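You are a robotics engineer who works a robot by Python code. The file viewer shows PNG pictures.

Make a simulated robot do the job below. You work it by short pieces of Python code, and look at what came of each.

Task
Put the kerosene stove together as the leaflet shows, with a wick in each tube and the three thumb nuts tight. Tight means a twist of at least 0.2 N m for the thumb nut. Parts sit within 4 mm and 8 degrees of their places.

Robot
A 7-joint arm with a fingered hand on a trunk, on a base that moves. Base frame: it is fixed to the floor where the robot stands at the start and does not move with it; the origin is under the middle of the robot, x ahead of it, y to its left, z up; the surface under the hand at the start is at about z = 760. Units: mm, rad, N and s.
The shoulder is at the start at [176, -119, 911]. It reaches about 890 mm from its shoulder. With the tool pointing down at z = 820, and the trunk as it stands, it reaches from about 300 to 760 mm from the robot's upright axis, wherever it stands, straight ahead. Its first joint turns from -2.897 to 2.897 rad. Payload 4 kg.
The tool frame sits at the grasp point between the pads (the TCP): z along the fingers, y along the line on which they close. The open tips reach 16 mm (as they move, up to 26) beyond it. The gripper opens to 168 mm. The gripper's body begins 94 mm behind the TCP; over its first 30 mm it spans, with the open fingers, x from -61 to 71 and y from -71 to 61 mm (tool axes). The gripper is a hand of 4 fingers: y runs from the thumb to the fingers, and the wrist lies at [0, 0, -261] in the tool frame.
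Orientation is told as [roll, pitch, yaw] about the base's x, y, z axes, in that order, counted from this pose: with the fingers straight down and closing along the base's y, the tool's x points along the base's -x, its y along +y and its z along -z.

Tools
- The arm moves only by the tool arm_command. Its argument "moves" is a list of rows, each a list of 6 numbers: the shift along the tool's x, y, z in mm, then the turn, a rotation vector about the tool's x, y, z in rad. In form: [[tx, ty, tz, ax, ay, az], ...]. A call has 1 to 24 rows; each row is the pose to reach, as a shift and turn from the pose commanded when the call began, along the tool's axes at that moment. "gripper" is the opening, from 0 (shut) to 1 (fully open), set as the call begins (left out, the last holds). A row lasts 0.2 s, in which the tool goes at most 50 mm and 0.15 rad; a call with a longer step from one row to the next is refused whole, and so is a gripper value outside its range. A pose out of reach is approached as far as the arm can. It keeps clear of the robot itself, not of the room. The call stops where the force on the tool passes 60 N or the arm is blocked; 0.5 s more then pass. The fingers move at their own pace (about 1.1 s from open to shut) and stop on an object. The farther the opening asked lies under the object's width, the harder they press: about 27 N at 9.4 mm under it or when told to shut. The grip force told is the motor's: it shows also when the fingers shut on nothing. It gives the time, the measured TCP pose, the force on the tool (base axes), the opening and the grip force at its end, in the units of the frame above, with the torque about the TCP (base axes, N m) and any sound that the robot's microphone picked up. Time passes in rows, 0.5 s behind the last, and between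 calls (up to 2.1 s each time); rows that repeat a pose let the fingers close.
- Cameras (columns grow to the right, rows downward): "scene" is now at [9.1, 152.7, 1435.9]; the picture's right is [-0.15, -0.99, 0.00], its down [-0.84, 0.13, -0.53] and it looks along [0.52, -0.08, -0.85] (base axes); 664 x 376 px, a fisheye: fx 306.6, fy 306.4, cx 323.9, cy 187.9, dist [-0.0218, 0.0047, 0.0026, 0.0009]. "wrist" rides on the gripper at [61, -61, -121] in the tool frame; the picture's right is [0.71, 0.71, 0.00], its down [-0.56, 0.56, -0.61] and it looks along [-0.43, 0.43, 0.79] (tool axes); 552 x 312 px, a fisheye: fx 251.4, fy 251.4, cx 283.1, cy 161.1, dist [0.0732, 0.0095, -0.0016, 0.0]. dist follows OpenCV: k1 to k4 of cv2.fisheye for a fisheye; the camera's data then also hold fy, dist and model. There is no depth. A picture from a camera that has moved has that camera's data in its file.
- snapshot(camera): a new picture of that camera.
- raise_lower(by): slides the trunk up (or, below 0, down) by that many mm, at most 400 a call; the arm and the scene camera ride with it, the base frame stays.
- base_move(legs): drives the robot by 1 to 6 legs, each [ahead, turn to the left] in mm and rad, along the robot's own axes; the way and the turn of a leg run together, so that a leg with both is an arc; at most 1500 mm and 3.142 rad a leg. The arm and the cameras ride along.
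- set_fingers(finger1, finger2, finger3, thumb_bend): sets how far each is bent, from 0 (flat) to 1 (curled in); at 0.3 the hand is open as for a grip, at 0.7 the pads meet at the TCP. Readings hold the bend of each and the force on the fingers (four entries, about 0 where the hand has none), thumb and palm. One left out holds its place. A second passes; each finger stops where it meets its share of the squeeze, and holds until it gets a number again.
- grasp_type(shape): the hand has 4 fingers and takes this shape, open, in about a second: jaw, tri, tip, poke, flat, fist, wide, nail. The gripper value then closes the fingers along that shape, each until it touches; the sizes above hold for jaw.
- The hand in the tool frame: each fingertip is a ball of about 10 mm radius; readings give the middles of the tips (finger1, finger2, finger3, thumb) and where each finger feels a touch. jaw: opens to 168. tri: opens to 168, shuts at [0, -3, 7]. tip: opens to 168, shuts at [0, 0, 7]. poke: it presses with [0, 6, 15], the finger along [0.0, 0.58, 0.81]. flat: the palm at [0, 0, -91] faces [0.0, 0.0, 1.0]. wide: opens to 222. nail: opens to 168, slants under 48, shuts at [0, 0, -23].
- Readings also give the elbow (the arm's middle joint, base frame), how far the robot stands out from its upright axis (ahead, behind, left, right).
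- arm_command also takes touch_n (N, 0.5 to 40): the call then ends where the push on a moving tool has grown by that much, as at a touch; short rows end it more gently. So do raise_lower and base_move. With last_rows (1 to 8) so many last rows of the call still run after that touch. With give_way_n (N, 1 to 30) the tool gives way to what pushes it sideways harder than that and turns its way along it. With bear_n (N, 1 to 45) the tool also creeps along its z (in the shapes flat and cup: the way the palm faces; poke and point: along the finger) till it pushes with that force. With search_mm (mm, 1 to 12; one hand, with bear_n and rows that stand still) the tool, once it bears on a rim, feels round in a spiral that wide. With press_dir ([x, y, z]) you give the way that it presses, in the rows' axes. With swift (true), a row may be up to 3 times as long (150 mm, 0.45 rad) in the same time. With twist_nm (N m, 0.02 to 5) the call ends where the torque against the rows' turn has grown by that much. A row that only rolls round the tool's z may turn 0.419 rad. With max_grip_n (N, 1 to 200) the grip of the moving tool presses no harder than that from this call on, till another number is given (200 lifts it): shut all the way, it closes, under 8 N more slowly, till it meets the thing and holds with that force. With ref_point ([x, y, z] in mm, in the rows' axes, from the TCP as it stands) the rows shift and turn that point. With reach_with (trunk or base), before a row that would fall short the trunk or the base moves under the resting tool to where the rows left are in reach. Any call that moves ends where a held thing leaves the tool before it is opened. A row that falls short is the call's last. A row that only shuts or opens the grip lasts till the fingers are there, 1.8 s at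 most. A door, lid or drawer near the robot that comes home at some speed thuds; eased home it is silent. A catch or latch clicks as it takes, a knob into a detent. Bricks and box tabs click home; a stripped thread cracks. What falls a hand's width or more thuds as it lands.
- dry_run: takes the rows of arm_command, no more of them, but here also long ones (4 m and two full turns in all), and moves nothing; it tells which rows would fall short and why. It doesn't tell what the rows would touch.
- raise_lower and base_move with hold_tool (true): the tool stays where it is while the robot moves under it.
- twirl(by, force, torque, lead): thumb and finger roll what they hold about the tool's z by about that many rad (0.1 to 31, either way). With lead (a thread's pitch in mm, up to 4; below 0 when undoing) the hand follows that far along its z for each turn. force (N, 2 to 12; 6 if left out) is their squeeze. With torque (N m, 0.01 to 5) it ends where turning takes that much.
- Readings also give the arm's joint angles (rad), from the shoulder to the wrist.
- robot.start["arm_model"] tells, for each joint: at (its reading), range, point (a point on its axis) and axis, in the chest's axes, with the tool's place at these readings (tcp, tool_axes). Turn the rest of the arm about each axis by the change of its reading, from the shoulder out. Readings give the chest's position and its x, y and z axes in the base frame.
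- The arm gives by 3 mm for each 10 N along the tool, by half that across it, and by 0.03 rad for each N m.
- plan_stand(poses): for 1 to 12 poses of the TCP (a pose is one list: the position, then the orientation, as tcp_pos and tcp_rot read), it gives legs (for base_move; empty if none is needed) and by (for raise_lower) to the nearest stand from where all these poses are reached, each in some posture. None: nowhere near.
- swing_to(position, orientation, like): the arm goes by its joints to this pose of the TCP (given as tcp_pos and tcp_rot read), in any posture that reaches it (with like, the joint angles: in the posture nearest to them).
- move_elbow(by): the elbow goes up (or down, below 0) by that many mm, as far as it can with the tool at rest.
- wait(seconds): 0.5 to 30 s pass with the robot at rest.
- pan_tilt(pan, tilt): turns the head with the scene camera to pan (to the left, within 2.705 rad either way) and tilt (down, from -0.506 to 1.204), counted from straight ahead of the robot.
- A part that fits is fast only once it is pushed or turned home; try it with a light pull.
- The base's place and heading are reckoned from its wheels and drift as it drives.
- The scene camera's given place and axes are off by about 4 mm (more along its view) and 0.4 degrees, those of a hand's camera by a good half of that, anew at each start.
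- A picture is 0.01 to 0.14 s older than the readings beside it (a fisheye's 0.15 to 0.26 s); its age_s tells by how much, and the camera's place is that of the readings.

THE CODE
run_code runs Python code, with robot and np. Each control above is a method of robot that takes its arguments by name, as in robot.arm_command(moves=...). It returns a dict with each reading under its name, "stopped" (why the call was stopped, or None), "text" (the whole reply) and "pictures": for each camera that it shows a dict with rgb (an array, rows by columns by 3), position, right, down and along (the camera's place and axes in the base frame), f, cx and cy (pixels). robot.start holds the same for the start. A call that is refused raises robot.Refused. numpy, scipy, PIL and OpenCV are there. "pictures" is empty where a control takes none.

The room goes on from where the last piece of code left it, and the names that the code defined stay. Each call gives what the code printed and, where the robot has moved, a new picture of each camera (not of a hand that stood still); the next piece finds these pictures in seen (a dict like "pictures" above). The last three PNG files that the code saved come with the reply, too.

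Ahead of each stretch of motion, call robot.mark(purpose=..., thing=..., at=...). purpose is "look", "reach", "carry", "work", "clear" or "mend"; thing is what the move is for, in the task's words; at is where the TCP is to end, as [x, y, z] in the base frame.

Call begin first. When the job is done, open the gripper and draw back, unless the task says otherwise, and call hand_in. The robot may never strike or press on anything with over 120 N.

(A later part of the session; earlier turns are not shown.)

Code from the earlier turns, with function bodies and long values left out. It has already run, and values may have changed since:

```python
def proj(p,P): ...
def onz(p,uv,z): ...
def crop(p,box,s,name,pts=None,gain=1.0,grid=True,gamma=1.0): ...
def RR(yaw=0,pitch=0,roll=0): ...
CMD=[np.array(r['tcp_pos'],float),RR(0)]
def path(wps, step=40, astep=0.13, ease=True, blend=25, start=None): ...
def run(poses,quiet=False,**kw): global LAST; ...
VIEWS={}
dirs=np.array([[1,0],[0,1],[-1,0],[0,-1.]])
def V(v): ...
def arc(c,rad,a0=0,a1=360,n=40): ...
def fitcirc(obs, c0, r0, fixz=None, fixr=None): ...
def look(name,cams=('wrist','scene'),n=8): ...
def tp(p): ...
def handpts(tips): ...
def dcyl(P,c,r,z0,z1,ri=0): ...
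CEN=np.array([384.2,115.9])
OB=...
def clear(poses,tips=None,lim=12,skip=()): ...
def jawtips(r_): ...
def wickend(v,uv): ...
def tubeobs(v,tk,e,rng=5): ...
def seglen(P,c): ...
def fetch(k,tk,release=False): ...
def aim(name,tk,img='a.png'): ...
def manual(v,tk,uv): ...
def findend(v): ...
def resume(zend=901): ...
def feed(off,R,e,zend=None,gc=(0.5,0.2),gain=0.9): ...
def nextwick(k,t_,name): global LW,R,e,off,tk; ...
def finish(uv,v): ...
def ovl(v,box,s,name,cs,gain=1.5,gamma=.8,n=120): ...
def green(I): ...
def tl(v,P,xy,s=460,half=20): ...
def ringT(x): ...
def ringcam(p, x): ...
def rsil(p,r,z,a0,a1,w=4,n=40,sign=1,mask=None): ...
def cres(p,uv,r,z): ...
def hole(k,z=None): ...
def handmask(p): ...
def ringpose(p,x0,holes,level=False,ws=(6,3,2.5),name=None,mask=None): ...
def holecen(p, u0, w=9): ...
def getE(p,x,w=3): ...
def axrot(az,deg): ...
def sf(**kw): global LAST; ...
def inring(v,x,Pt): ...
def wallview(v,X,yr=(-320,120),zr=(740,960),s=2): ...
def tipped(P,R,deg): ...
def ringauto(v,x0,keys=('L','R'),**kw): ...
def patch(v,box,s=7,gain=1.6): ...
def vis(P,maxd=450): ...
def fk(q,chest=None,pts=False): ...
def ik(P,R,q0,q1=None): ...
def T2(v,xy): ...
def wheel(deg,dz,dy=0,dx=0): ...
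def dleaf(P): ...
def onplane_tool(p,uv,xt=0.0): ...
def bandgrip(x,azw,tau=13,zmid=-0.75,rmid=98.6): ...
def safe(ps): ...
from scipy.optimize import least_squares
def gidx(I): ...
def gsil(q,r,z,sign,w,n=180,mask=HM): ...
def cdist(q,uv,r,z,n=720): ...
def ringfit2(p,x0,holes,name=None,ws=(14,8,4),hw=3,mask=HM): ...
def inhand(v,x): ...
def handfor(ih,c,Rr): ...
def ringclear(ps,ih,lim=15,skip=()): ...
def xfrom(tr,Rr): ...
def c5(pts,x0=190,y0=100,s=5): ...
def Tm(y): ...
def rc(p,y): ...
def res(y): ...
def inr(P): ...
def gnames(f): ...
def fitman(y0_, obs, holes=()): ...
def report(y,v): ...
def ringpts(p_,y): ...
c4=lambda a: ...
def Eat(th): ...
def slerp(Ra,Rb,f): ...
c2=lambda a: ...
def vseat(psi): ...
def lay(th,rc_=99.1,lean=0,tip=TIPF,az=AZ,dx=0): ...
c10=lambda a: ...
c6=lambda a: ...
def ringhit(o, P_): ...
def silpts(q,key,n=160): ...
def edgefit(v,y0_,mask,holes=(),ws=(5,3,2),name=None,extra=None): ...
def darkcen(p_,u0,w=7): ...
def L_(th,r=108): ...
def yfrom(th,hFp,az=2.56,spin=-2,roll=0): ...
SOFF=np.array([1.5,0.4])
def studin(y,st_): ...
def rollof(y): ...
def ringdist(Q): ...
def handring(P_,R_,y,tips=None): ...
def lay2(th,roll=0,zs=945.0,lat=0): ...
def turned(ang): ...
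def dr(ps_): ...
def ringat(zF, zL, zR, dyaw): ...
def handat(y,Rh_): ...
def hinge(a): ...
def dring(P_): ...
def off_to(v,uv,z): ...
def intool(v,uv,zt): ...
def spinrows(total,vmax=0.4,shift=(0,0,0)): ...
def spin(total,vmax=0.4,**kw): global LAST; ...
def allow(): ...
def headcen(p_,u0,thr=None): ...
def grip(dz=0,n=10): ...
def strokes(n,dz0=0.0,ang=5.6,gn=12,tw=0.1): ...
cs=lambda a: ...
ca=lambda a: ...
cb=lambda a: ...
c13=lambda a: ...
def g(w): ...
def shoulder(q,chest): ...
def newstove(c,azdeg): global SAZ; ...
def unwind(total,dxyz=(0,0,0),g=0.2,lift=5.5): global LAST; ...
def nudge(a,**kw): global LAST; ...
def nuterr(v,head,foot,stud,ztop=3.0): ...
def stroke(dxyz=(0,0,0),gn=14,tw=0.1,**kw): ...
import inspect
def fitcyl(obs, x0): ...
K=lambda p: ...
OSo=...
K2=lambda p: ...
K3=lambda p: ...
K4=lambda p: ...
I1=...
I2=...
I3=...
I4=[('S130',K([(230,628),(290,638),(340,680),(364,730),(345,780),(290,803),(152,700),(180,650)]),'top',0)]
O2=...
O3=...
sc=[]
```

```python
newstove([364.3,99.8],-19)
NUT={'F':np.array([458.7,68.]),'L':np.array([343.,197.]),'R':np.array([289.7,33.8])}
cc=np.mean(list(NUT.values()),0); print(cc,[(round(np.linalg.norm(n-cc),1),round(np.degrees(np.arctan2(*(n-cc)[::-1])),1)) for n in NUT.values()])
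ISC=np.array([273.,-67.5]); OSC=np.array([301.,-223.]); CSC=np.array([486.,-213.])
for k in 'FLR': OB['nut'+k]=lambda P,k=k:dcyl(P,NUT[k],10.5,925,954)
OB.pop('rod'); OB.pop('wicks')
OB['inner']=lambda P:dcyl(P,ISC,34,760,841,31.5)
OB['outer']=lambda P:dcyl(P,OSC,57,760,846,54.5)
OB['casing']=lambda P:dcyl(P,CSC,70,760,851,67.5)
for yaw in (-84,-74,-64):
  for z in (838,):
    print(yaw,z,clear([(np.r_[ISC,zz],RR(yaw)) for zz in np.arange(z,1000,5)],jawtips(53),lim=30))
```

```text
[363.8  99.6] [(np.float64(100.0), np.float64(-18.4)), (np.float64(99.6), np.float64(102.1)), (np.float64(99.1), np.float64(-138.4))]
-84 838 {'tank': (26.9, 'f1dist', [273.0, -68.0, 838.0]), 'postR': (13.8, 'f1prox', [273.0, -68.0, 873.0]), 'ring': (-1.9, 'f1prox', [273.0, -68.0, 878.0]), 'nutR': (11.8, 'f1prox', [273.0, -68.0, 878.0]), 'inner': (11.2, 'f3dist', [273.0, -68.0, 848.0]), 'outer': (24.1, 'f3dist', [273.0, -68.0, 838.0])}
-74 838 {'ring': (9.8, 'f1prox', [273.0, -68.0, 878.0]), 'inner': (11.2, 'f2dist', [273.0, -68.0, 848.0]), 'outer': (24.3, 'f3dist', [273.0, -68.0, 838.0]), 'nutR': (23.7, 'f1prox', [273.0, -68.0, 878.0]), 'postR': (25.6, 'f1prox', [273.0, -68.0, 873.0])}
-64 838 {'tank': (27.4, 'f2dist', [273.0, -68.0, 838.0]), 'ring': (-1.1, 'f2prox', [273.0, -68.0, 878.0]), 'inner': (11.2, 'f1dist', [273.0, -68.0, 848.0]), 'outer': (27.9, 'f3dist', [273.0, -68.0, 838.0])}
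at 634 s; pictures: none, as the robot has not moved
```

```python
newstove([363.8,99.6],-18.3)
c=CMD[0].copy(); R_=CMD[1]; away=(ISC-CEN)/np.linalg.norm(ISC-CEN); hv=ISC+away*12
p0=[(c,R_),(c+[0,0,2],R_),(c+[0,0,14],R_)]
ps=path([(c+[0,0,50],RR(-122)),([300,40,1010],RR(-92)),(np.r_[hv,985],RR(-74)),(np.r_[hv,878],RR(-74))],step=42,astep=0.14,start=p0[-1])
print(len(ps),dr(p0+ps)); cl=clear(ps[1:],jawtips(53),lim=25); print(cl)
if safe(p0+ps) and all(v[0]>8 for v in cl.values()):
    robot.mark(purpose="clear",thing="thumb nut",at=list(map(float,c+[0,0,14])))
    r=run(p0,gripper=0.22,max_grip_n=200)
    robot.mark(purpose="reach",thing="inner sleeve",at=[float(hv[0]),float(hv[1]),878])
    r=run(ps+[ps[-1]],gripper=0.52)
    look('133'); print(r['fingertips'])
    crop(V('W133'),(190,30,380,190),5,'a.png',pts=proj(V('W133'),arc(np.r_[ISC,841],33,0,360,24)))
```

```text
12 every row is in reach
{'nutR': (24.3, 'f1dist', [284.0, -19.0, 997.0]), 'ring': (20.5, 'f1prox', [267.0, -78.0, 892.0]), 'inner': (21.5, 'f1dist', [267.0, -78.0, 878.0])}
t=635.8 stop=None pos=[341.4, 197.9, 970.4] rot=[  -0.2   -0.1 -126.2] F=[0.0, 0.5, 0.3] T=[-0.03, 0.02, 0.01] w=37.8 gf=0.1 ff=[0.0, 0.0, 0.0, 0.1, 0.0, 0.0] | joints allow a turn about the tool's z of=[2.094, -4.363] | stops so far=1, the hardest at 73 N
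   cmd-meas [ 0.52 -0.8  -0.35] q [-0.483, 0.066, -0.117, 1.944, -0.01, 1.318, 1.061] elbow [84.6, 78.3, 1269.3] chest z 1004.0
t=638.8 stop=None pos=[270.4, -78.2, 878.8] rot=[  0.    0.  -73.7] F=[-0.3, -0.4, -1.2] T=[-0.01, -0.03, -0.01] w=87.1 gf=0.0 ff=[0.0, 0.0, 0.0, 0.0, 0.0, 0.0] | joints allow a turn about the tool's z of=[3.84, -2.967] | stops so far=1, the hardest at 73 N
   cmd-meas [-3.13  0.16 -0.8 ] q [0.295, -0.129, -0.443, 2.56, -0.002, 1.025, -0.447] elbow [10.0, -33.3, 1257.1] chest z 1003.9
133 cmd [267.27 -78.04 878.  ] read [270.4 -78.2 878.8] cam [269.77 -78.54 878.44] [  0.02   0.07 -73.83]
[[52.9, 0.3, 6.6], [-0.5, 52.4, 7.0], [-53.2, -0.1, 6.8], [0.6, -53.7, 6.9]]
at 639 s; pictures: scene, wrist, a.png
```

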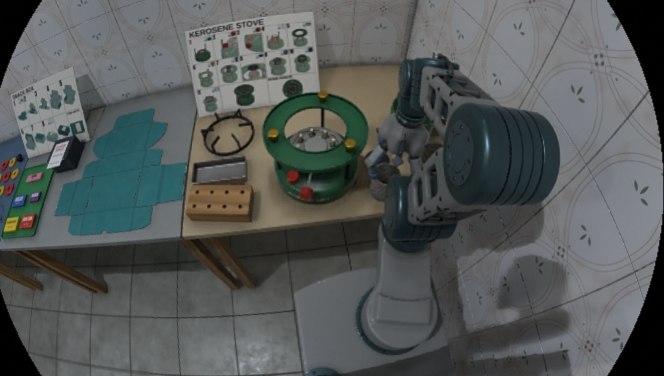

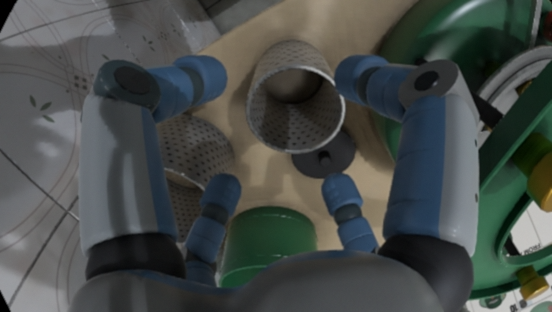

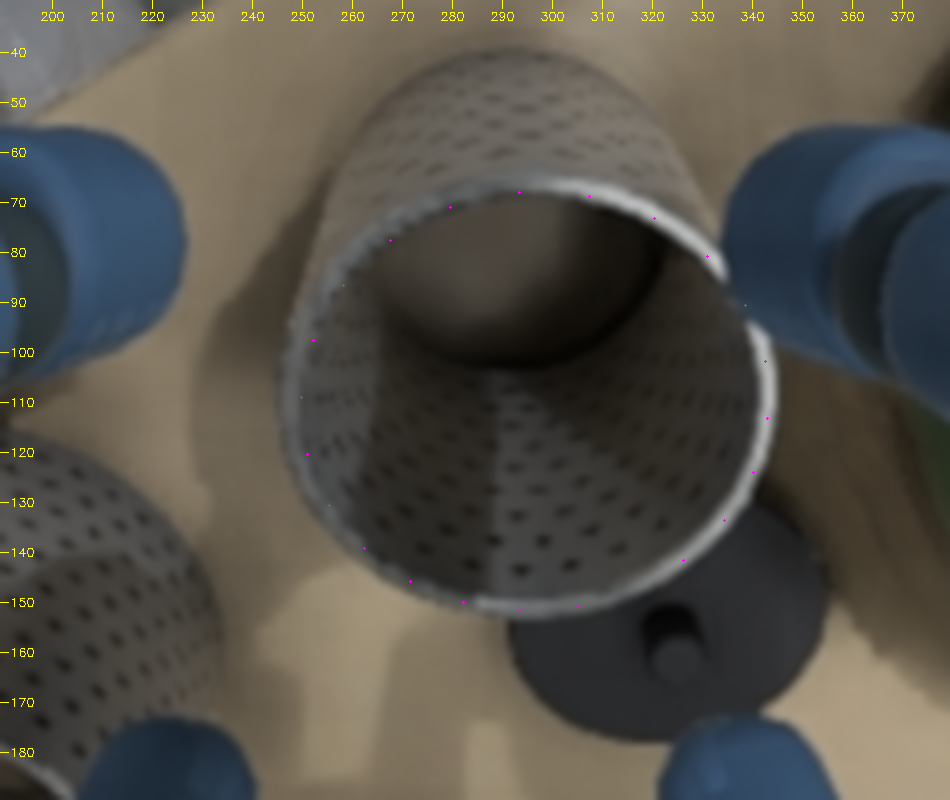

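```python
K5=lambda p:c5(p,190,30,5)
I5=[('W133',K5([(525,183),(610,194),(680,228),(718,268),(757,335),(770,405),(755,475),(715,535),(650,585),(560,609),(480,604),(400,578),(335,520),(297,455),(289,385),(305,315),(350,250),(430,203)]),'top',0),('W133',K5([(385,100),(440,62),(515,47),(590,62),(645,105)]),'bot',1.1),('W133',K5([(420,340),(510,370),(600,340),(655,280)]),'bot',-1.1)]
IS=fitcyl(I5,[273,-67.5,33,841])
print(tp(V('W133'))[0])
print('spreader knob',onz(V('W133'),K5([(677,660)])[0],784))
crop(V('S133'),(255,85,375,210),8,'a.png',gain=1.5,gamma=0.85)
```

```text
[270.3 -67.1  32.9 845.2] rms 0.55
[269.77 -78.54 878.44]
spreader knob [367.4  -77.55 784.  ]
at 639 s; pictures: a.png
```

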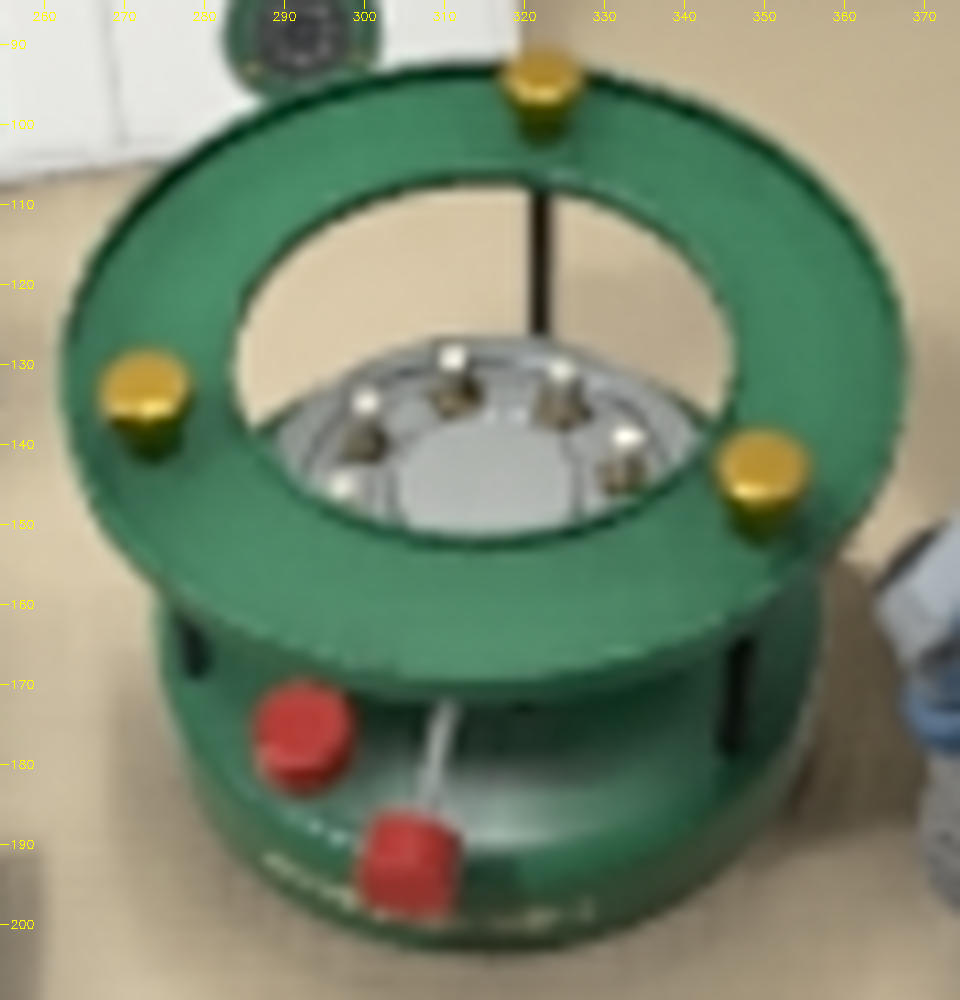

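```python
ISC[:]=[270.9,-66.8]
tg=np.array([269.8,-66.8,837.5]); R_=RR(-74)
ps=path([(np.r_[269.3,-68.5,864],R_),(np.r_[tg[:2],853],R_),(tg,R_)],step=12,blend=5)
print(clear(ps,jawtips(53),lim=15))
assert safe(ps)
robot.mark(purpose="reach",thing="inner sleeve",at=list(map(float,tg)))
r=run(ps,touch_n=6)
if not r['stopped']:
    r=grip(0,12); look('134',cams=('wrist',))
```

```text
{'inner': (10.1, 'f2dist', [270.0, -67.0, 848.0])}
t=641.2 stop=None pos=[272.1, -66.8, 837.2] rot=[  0.    0.  -73.7] F=[-0.3, 0.6, -0.3] T=[0.02, -0.01, 0.01] w=87.1 gf=0.1 ff=[0.1, 0.1, 0.0, 0.0, 0.0, 0.1] | joints allow a turn about the tool's z of=[3.142, -2.967] | stops so far=1, the hardest at 73 N
   cmd-meas [-2.3  0.   0.3] q [0.609, -0.738, -0.234, 2.559, 0.0, 0.817, -0.152] elbow [41.0, -95.7, 1265.8] chest z 1004.1
t=642.7 stop=None pos=[271.9, -67.1, 836.9] rot=[  0.    0.  -73.7] F=[0.1, 0.4, -0.3] T=[-0.01, 0.02, 0.03] w=63.7 gf=12.2 ff=[11.2, 11.2, 10.1, 0.0, 11.7, 0.0] | mean force=[0.02, 0.11, -0.29] | touch=[[33.0, -1.4, 6.7], [0.7, 34.8, 6.7], [-35.6, 0.4, 7.0], [-1.0, -34.1, 6.4]] | joints allow a turn about the tool's z of=[3.142, -2.967] | stops so far=1, the hardest at 73 N
   cmd-meas [-2.1  0.3  0.6] q [0.609, -0.738, -0.234, 2.559, 0.0, 0.817, -0.152] elbow [41.0, -95.7, 1265.8] chest z 1004.1
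[[41.0, -0.8, 7.1], [-0.4, 41.0, 7.1], [-41.2, -0.1, 7.1], [0.0, -41.0, 5.3]]
134 cmd [269.8 -66.8 837.5] read [271.9 -67.1 836.9] cam [270.93 -68.45 839.68] [ -0.02  -0.01 -73.7 ]
at 643 s; pictures: scene, wrist
```

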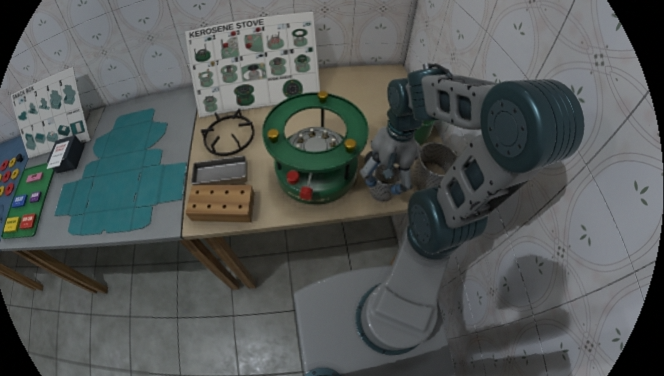

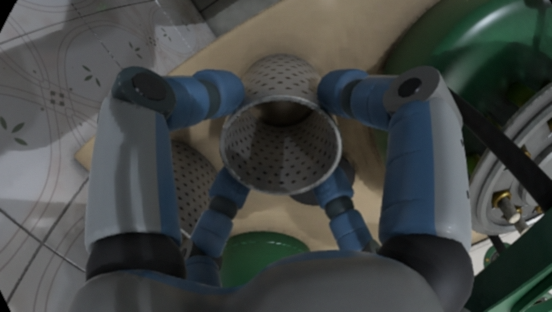

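```python
c=CMD[0].copy(); OB.pop('inner')
ps=path([(c+[0,0,8],R_),(c+np.r_[away*9,35],R_),(c+np.r_[away*9,185],R_),([295,-25,1058],R_),([355,85,1058],R_),(np.r_[CEN,1020],R_),(np.r_[CEN,972],R_)],step=40,blend=14)
print(len(ps),dr(ps)); cl=clear(ps,lim=25); print(cl)
def heldclear(ps,r_,zb,zt,lim=25,skip=()):
    best={}
    Q=np.vstack([arc([0,0,z],r_,0,360,36) for z in np.linspace(zt,zb,8)])
    for p,R in ps:
        Pw=p+Q@R.T
        for k,fn in OB.items():
            if k in skip: continue
            d=fn(Pw).min()
            if d<lim and (k not in best or d<best[k][0]): best[k]=(round(float(d),1),np.round(p).tolist())
    return best
dense=lambda ps:[(a[0]*(1-t)+b[0]*t,b[1]) for a,b in zip([(CMD[0],CMD[1])]+ps[:-1],ps) for t in (.25,.5,.75,1)]
hc=heldclear(dense(ps),34.5,76.5,-6,skip=('table',)); print(hc)
if safe(ps) and all(v[0]>8 for v in list(cl.values())+list(hc.values())):
    robot.mark(purpose="carry",thing="inner sleeve",at=[float(CEN[0]),float(CEN[1]),972])
    r=run(ps+[ps[-1]]); look('135')
    crop(V('W135'),(200,0,370,200),5,'a.png',gamma=.8)
```

```text
13 every row is in reach
{'ring': (20.9, 'f2prox', [266.0, -75.0, 896.0])}
{'boss': (24.4, [364.0, 100.0, 972.0])}
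t=645.8 stop=None pos=[364.0, 100.2, 969.8] rot=[  0.    0.  -73.7] F=[0.1, -0.5, -0.1] T=[-0.02, -0.02, -0.01] w=63.6 gf=12.1 ff=[10.9, 11.1, 10.3, 0.0, 11.3, 0.0] | touch=[[34.1, -0.7, 6.1], [1.0, 35.2, 7.0], [-35.0, 0.9, 7.1], [-0.7, -33.5, 7.0]] | joints allow a turn about the tool's z of=[2.967, -3.316] | stops so far=1, the hardest at 73 N
   cmd-meas [-0.2 -0.6  2.2] q [0.358, -0.873, -0.005, 1.829, 0.0, 1.318, 0.232] elbow [113.6, -41.4, 1268.4] chest z 1005.5
135 cmd [363.8  99.6 972. ] read [364.  100.2 969.8] cam [365.27  98.78 970.38] [ -0.09   0.02 -73.84]
at 646 s; pictures: scene, wrist, a.png
```

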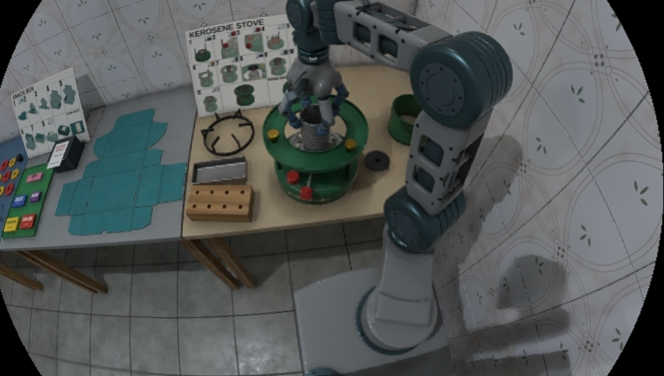

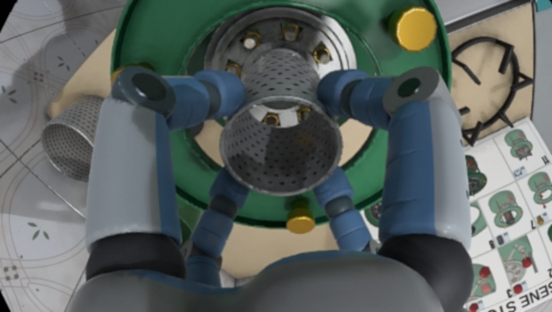

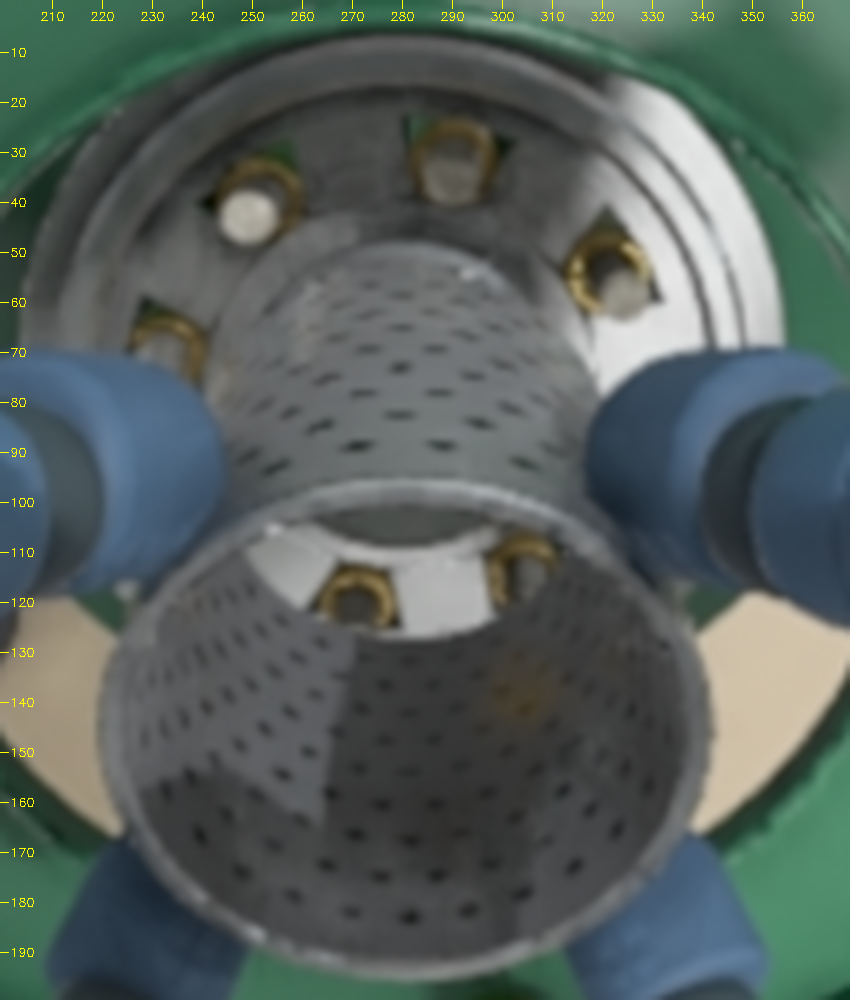

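```python
def tcirc(v,uv,r_,z_,c):
    p=V(v); t_,Rr=tp(p); C=proj(p,t_+arc([c[0],c[1],z_],r_,0,360,720)@Rr.T); uv=np.array(uv,float)
    d=np.linalg.norm(uv[:,None]-C[None,:-1],axis=2); j=d.argmin(1); t=C[j+1]-C[j]; t/=np.linalg.norm(t,axis=1,keepdims=True); e=uv-C[j]; return e[:,0]*t[:,1]-e[:,1]*t[:,0]
def tfit(v,items,z0,freez=True,freer=False):
    # items: (pixels, radius, dz); one centre in the tool frame
    def f(x): return np.r_[np.concatenate([tcirc(v,uv,r_+x[3],x[2]+dz,x) for uv,r_,dz in items]),(x[2]-z0)*(1e-3 if freez else 30),x[3]*(1e-3 if freer else 30)]
    s=least_squares(f,[0,0,z0,0],loss='soft_l1',f_scale=.5); print(s.x.round(2),'rms',np.sqrt((s.fun**2).mean()).round(2)); return s.x
K6=lambda p:c5(p,200,0,5); v='W135'
top=tfit(v,[(K6([(400,490),(520,513),(620,570),(690,670),(702,740),(670,850),(560,940),(410,972),(260,935),(150,850),(108,730),(150,600),(270,520)]),33.2,0)],-6)
bo=[(K6([(400,241),(460,252),(520,285),(340,252),(285,283)]),34.4,0),(K6([(400,638),(480,628),(530,603),(310,612),(265,570),(560,565)]),32,0)]
bot=tfit(v,bo,76.4); bot2=tfit(v,bo,76.4,False)
tubes=K6([(258,198),(455,162),(607,273),(357,603),(524,572),(165,355)])
dk=tfit(v,[(tubes,44.7,0)],98)
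dk2=tfit(v,[(tubes,44.7,0),(K6([(400,85),(520,108),(620,165),(690,260),(712,340),(250,118),(170,175),(110,265)]),57.9,1),(K6([(400,547),(470,533),(330,532)]),30,1)],98)
```

```text
[ 0.52 -0.35 -6.7  -0.  ] rms 0.64
[ 5.24 -4.67 65.91  0.  ] rms 0.88
[ 2.36 -2.53 76.4   0.01] rms 1.95
[  1.34  -3.58 106.55  -0.  ] rms 0.22
[  1.7   -3.49 102.88   0.  ] rms 0.69
at 646 s; pictures: none, as the robot has not moved
```

```python
p=V(v); t_,Rr=tp(p)
T2=lambda c,r_,z_,n=36:proj(p,t_+arc([c[0],c[1],z_],r_,0,360,n)@Rr.T)
crop(p,(235,30,325,85),11,'a.png',gain=1.6,gamma=1.1)
crop(p,(200,0,370,140),6,'b.png',gamma=.8,pts=np.vstack([T2(top,34.4,76.4),T2(top,32,76.4)[8:20],T2(dk2,57.9,dk2[2]+1),T2(dk2,65.5,dk2[2]+1),T2(dk2,30,dk2[2]+1)]))
crop(V('S135'),(280,95,350,160),13,'c.png',gain=1.5,gamma=.8)
```

```text
at 646 s; pictures: a.png, b.png, c.png
```

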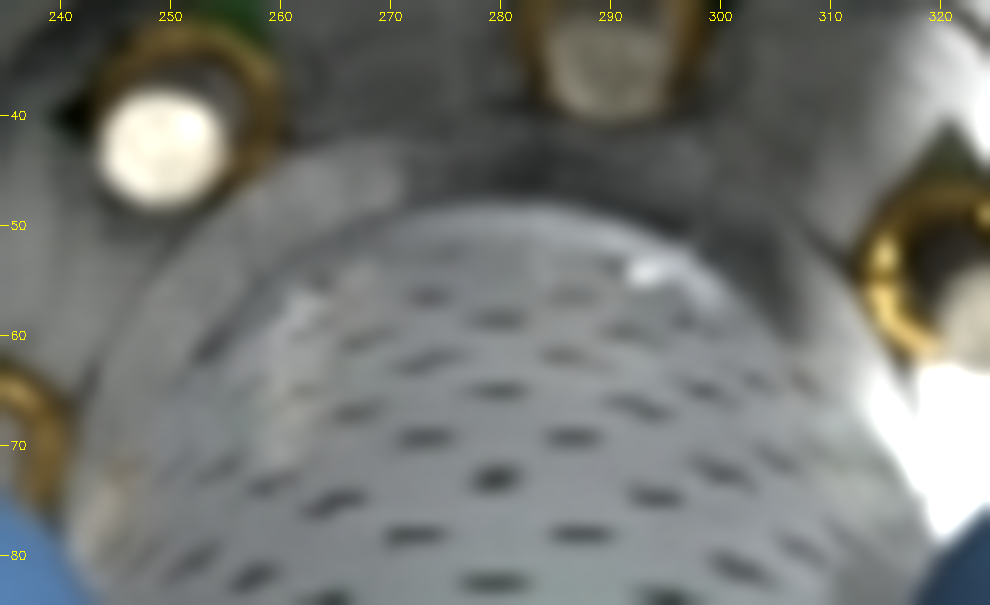

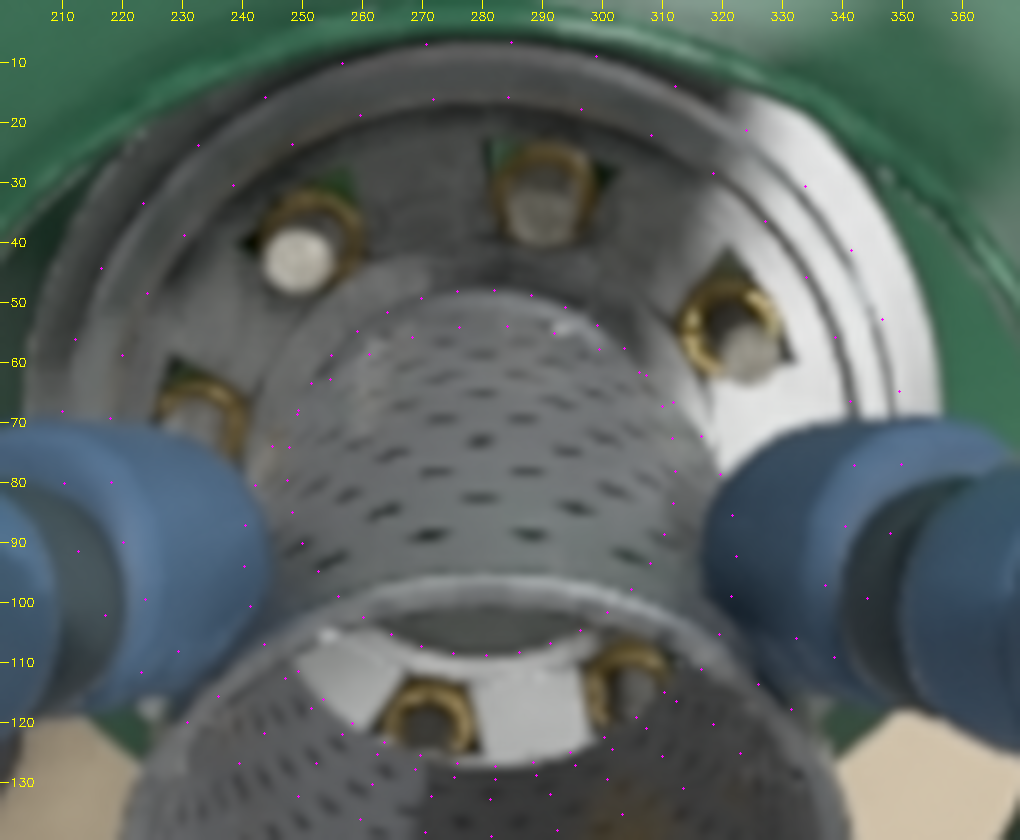

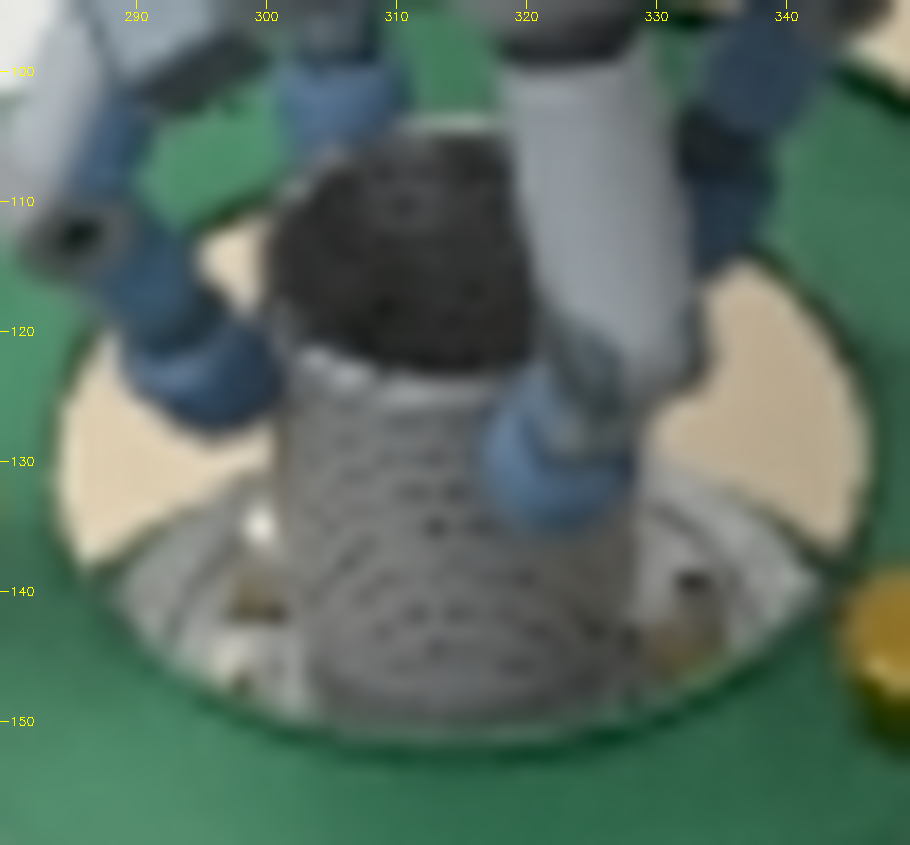

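```python
tg=np.array([362.7,99.1])
ps=path([(np.r_[tg,958],R_),(np.r_[tg,935],R_)],step=5,blend=3)
robot.mark(purpose="carry",thing="inner sleeve",at=[362.7,99.1,938.5])
r=run(ps,touch_n=4); look('136',cams=('wrist',))
crop(V('W136'),(200,0,370,140),6,'a.png',gamma=.8)
```

```text
t=648.2 stop=stopped in row 9: the force on the tool changed by as much as was asked; the commanded pose now lies on the row's line, as far along as the tool got pos=[363.4, 100.0, 936.8] rot=[  0.1   0.  -73.7] F=[0.0, 0.4, 0.8] T=[0.01, -0.04, -0.04] w=63.9 gf=11.5 ff=[11.1, 11.7, 10.9, 0.1, 11.8, 0.0] | touch=[[34.2, -0.6, 6.7], [1.3, 35.3, 6.8], [-35.4, 0.0, 7.8], [-0.9, -33.9, 5.8]] | joints allow a turn about the tool's z of=[2.967, -3.316] | stops so far=1, the hardest at 73 N | stopped in row 9=the force on the tool changed by as much as was asked; the commanded pose now lies on the row's line, as far along as the tool got
   cmd-meas [0. 0. 0.] q [0.37, -0.888, 0.014, 1.923, 0.0, 1.203, 0.237] elbow [118.1, -39.8, 1269.0] chest z 1005.4
136 cmd [363.4 100.  936.8] read [363.4 100.  936.8] cam [362.04 100.58 937.12] [  0.01  -0.   -73.92]
at 648 s; pictures: scene, wrist, a.png
```

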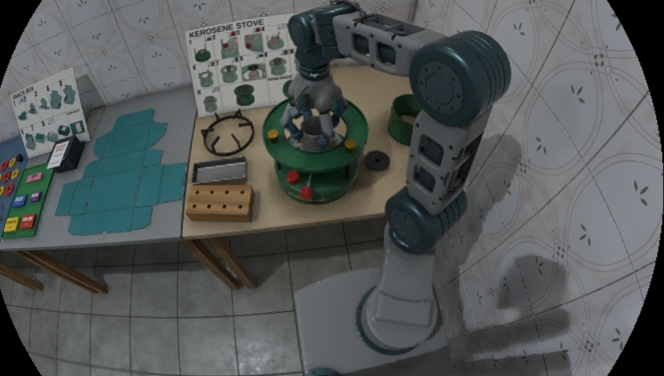

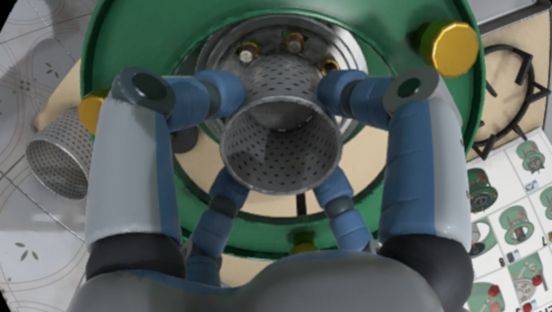

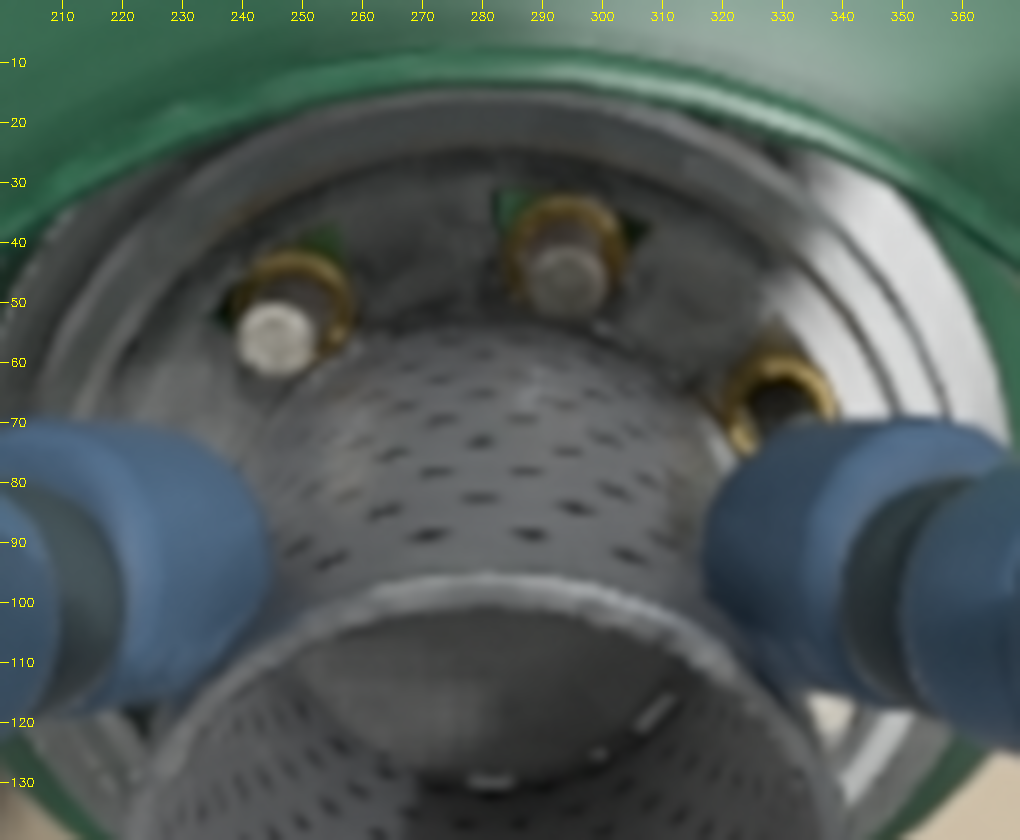

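```python
p=V('S135'); t_=p['tcp']; Rr=p['R']
pts=np.vstack([proj(p,t_+arc([0,0,z],50,0,360,24)@Rr.T)+SOFF for z in (-120,-150,-180)])
crop(p,(265,0,365,140),7,'a.png',gain=1.6,gamma=.8,pts=pts)
crop(V('W133'),(285,120,365,185),12,'b.png',gain=2.2,gamma=.8)
crop(V('S135'),(355,140,400,180),20,'c.png',gain=1.8,gamma=.8)
```

```text
at 648 s; pictures: a.png, b.png, c.png
```

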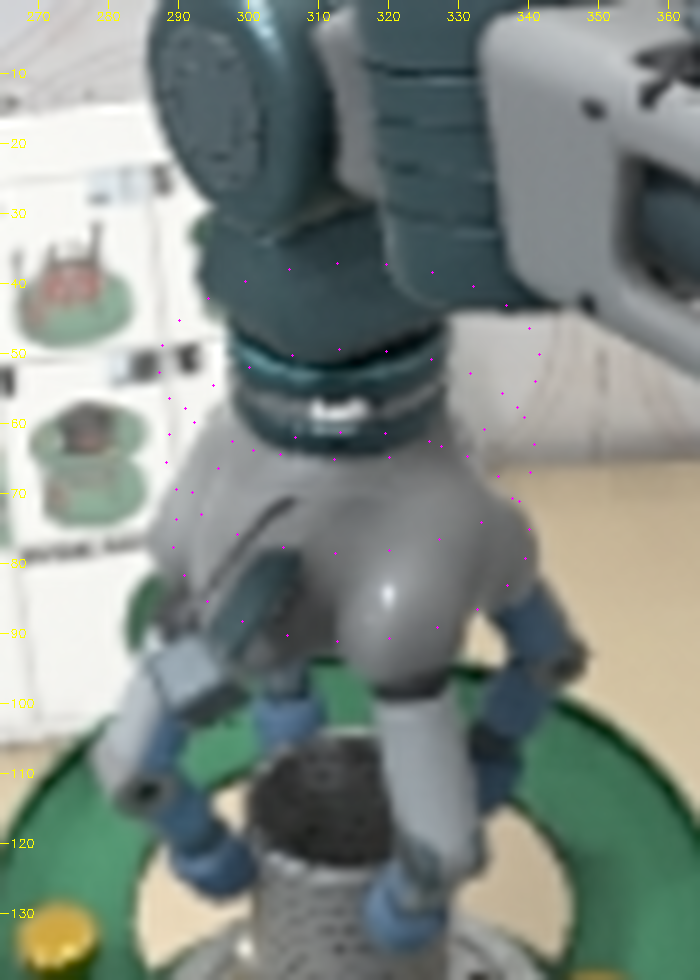

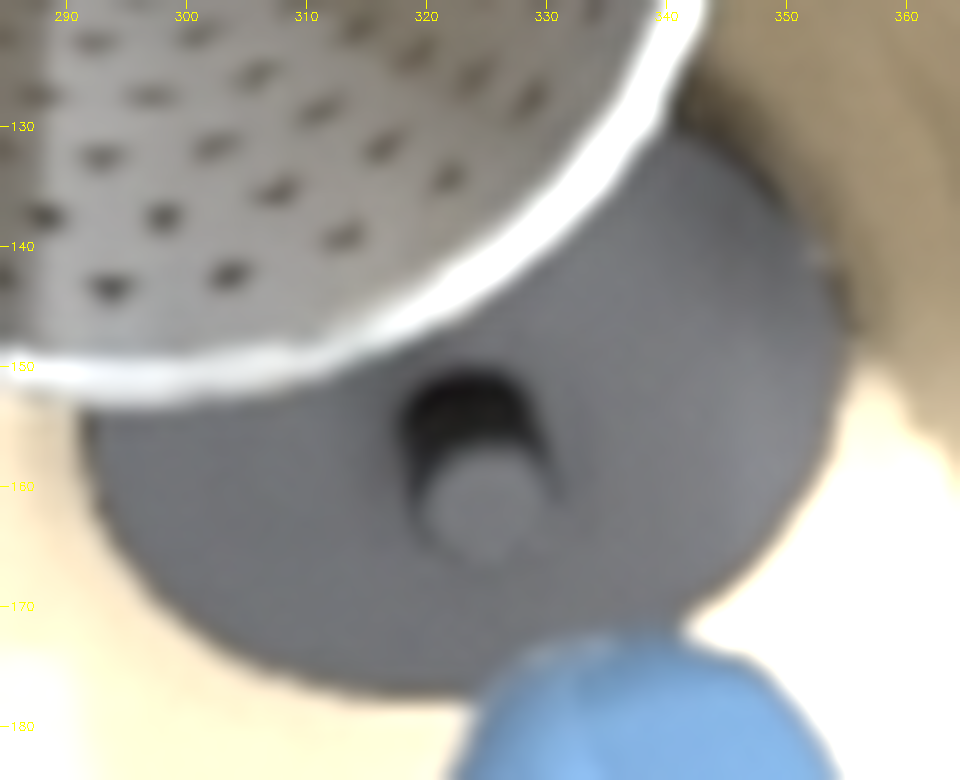

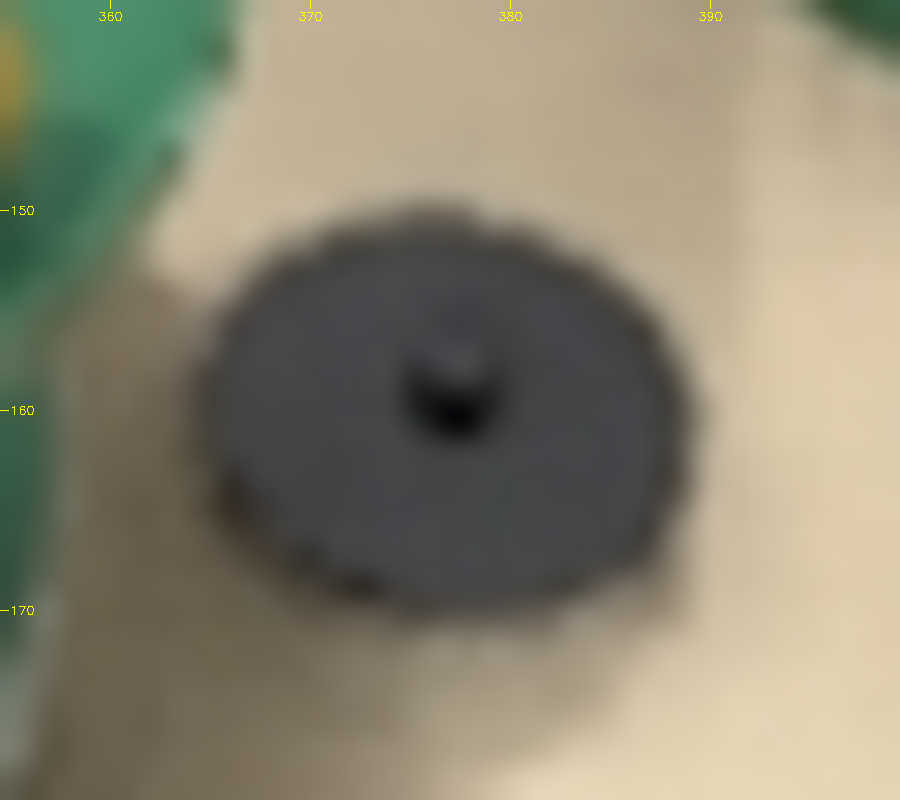

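```python
Ka=lambda p:c5(p,285,120,12); Kb=lambda p:c5(p,355,140,20)-SOFF
da=Ka([(80,430),(100,520),(160,605),(250,668),(370,698),(460,700),(700,610),(790,520),(843,410),(852,330),(815,240),(740,160)])
db=Kb([(430,207),(560,245),(660,320),(700,430),(670,530),(580,595),(470,622),(340,590),(235,520),(193,410),(230,305),(320,235)])
for z in (766,770,774):
    a_=fitcirc([(V('W133'),da)],[367,-78,z],34,fixz=z); b_=fitcirc([(V('S135'),db)],[367,-78,z],34,fixz=z); print(z,a_,b_)
    for vv,cc_,uv in (('W133',a_[0],Ka([(485,500)])[0]),('S135',b_[0],Kb([(458,335)])[0])):
        zs=np.arange(770,800,.25); d=[np.linalg.norm(proj(V(vv),np.r_[cc_[:2],q])-uv) for q in zs]; print('   knob top',vv,zs[np.argmin(d)],round(min(d),2))
sc=[]
for k,p in VIEWS.items():
    if k[0]!='W': continue
    P_=np.array([367,-78,775.]); uv=proj(p,P_); d=P_-p['position']
    if 20<uv[0]<530 and 15<uv[1]<290: sc.append((round(np.linalg.norm(d)),k,np.round(uv).tolist(),round(np.degrees(np.arctan2(-d[2],np.hypot(*d[:2]))))))
print(sorted(sc)[:20])
```

```text
766 (array([370.33, -78.25, 766.  ]), np.float64(37.37311999749001), np.float64(0.06979625161317135)) (array([373.3 , -76.66, 766.  ]), np.float64(36.87385796091387), np.float64(0.1148837951970584))
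   knob top W133 779.75 0.08
   knob top S135 783.5 0.45
770 (array([367.35, -77.55, 770.  ]), np.float64(36.731564391929034), np.float64(0.06979570249766905)) (array([370.44, -75.31, 770.  ]), np.float64(36.66146495679542), np.float64(0.11488376847337363))
   knob top W133 783.5 0.07
   knob top S135 787.25 0.45
774 (array([364.38, -76.85, 774.  ]), np.float64(36.09000688281506), np.float64(0.0697971786626893)) (array([367.58, -73.97, 774.  ]), np.float64(36.44907199284029), np.float64(0.11488388035541008))
   knob top W133 787.25 0.07
   knob top S135 791.25 0.45
[(258, 'W134', [320.0, 185.0], 46), (277, 'W32', [58.0, 35.0], 45), (280, 'W26', [57.0, 44.0], 44), (280, 'W27', [59.0, 44.0], 44), (281, 'W28', [58.0, 44.0], 44), (281, 'W29', [57.0, 44.0], 44), (281, 'W30', [57.0, 43.0], 44), (282, 'W25', [55.0, 52.0], 43), (283, 'W31', [57.0, 47.0], 43), (286, 'W133', [325.0, 158.0], 52), (290, 'W24', [51.0, 60.0], 42), (295, 'W23', [53.0, 66.0], 41), (299, 'W34', [43.0, 50.0], 41), (303, 'W22', [53.0, 69.0], 41), (307, 'W13', [48.0, 38.0], 37), (309, 'W11', [50.0, 35.0], 38), (309, 'W12', [49.0, 36.0], 38), (309, 'W33', [38.0, 63.0], 39), (313, 'W9', [61.0, 30.0], 40), (314, 'W10', [57.0, 32.0], 39)]
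at 648 s; pictures: none, as the robot has not moved
```

```python
crop(V('W25'),(15,10,100,95),11,'a.png',gain=1.6,gamma=.8,pts=proj(V('W25'),arc([367.35,-77.55,770],36.7,0,360,24)))
crop(V('W134'),(285,150,365,215),12,'b.png',gain=2.2,gamma=.8,pts=proj(V('W134'),arc([367.35,-77.55,770],36.7,0,360,24)))
```

```text
at 648 s; pictures: a.png, b.png
```

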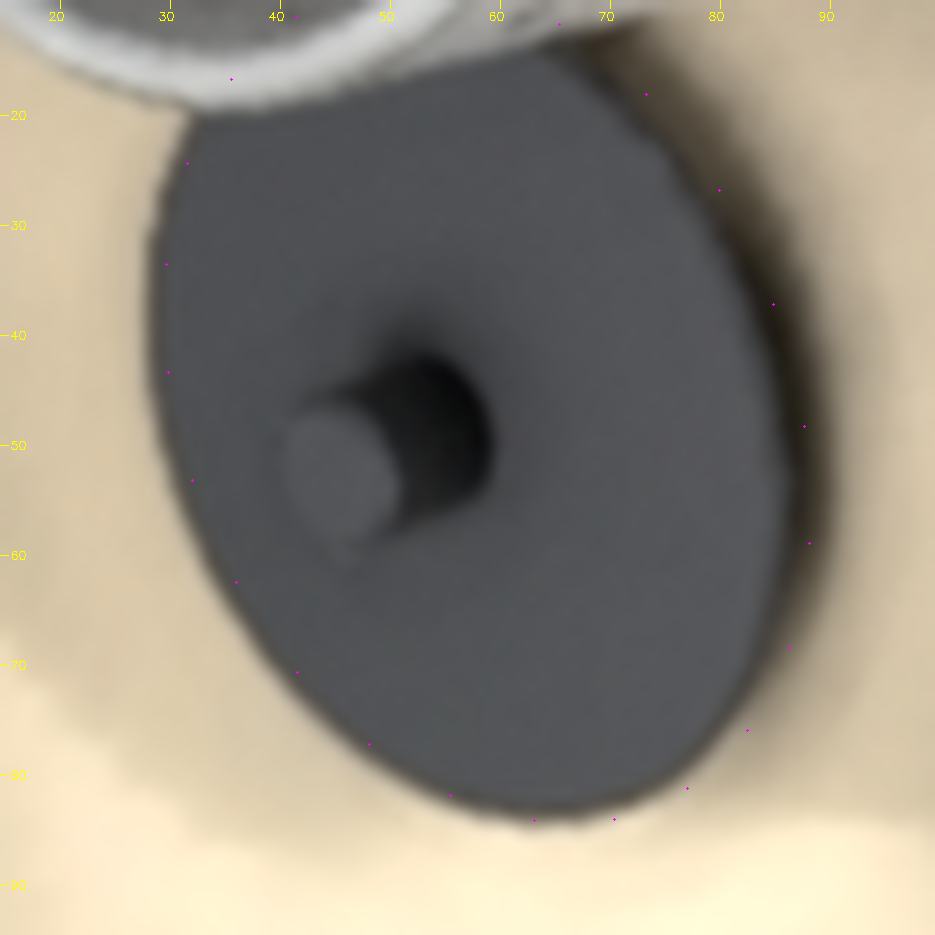

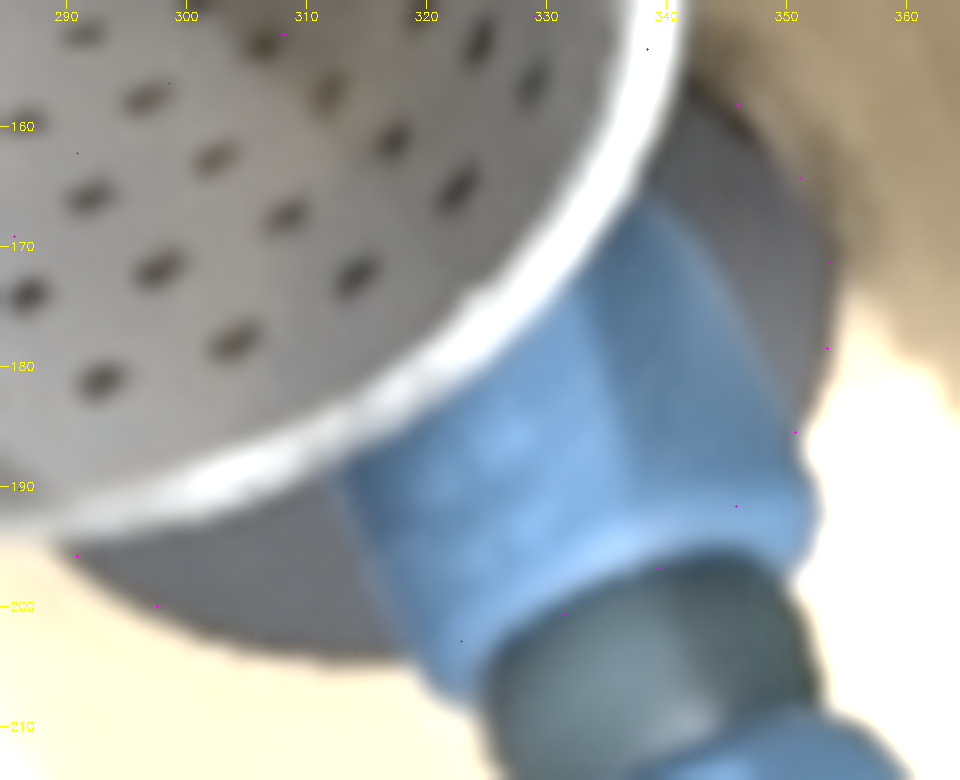

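```python
SP=np.array([367.6,-77.4]); OB['inner']=lambda P:dcyl(P,CEN,34.5,860,944,32)
_hp=handpts
def handpts(tips):
    out=[h for h in _hp(tips) if h[2]!='body']
    for d in dirs[:4]: out.append((np.r_[np.array(d)*40,-112],21,'body'))
    out+= [(np.array([0,0,-118.]),46,'body'),(np.array([0,0,-160.]),32,'neck'),(np.array([0,0,-200.]),42,'wrist')]
    return out
c=CMD[0].copy(); R_=CMD[1]; R2=RR(-44); hv=SP+[0,-14]
p0=[(c,R_),(c+[0,0,1],R_),(c+[0,0,12],R_),(c+[0,0,36],R_)]
ps=path([(c+[0,0,62],RR(-70)),([366,-40,1000],RR(-50)),(np.r_[hv,975],R2),(np.r_[hv,850],R2),(np.r_[SP+[0,-7],815],R2)],step=42,blend=18,start=p0[-1])
print(len(ps),dr(p0+ps)); cl=clear(dense(ps)[4:],jawtips(27),lim=25); print(cl, clear([(np.r_[SP,z],R2) for z in (815,800,787)],jawtips(27),lim=25))
if safe(p0+ps) and all(v[0]>8 for v in cl.values()):
    robot.mark(purpose="clear",thing="inner sleeve",at=list(map(float,p0[-1][0])))
    r=run(p0,gripper=0.48,max_grip_n=200)
    robot.mark(purpose="reach",thing="flame spreader",at=list(map(float,ps[-1][0])))
    r=run(ps+[ps[-1]],gripper=0.2); look('137')
    crop(V('W137'),(220,50,345,175),7,'a.png',gain=1.8,gamma=.8,pts=proj(V('W137'),arc([367.35,-77.55,770],36.7,0,360,24)))
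```

```text
11 every row is in reach
{'ring': (13.4, 'body', [368.0, -84.0, 815.0])} {'ring': (6.5, 'body', [368.0, -77.0, 815.0]), 'table': (7.7, 'f1dist', [368.0, -77.0, 787.0]), 'tank': (18.8, 'f1dist', [368.0, -77.0, 787.0])}
t=650.2 stop=None pos=[365.1, 100.7, 973.8] rot=[  0.    0.  -73.7] F=[-0.1, 0.0, -0.4] T=[0.01, -0.03, 0.01] w=81.2 gf=0.1 ff=[0.0, 0.0, 0.0, 0.0, 0.0, 0.0] | joints allow a turn about the tool's z of=[2.967, -3.316] | stops so far=1, the hardest at 73 N
   cmd-meas [-1.7 -0.7 -1. ] q [0.349, -0.86, -0.016, 1.827, -0.002, 1.328, 0.234] elbow [113.9, -42.3, 1265.2] chest z 1005.4
t=652.9 stop=None pos=[369.3, -84.5, 814.2] rot=[  0.1   0.1 -44.1] F=[0.2, 0.4, -0.5] T=[0.04, -0.03, 0.03] w=34.1 gf=0.0 ff=[0.0, 0.1, 0.1, 0.0, 0.0, 0.0] | joints allow a turn about the tool's z of=[4.014, -2.269] | stops so far=1, the hardest at 73 N
   cmd-meas [-1.7  0.1  0.8] q [0.738, -0.817, 0.213, 2.15, -0.005, 0.782, -0.719] elbow [143.3, -102.0, 1255.1] chest z 1005.5
137 cmd [367.6 -84.4 815. ] read [369.3 -84.5 814.2] cam [367.99 -84.74 814.8 ] [ -0.06   0.31 -44.08]
at 653 s; pictures: scene, wrist, a.png
```

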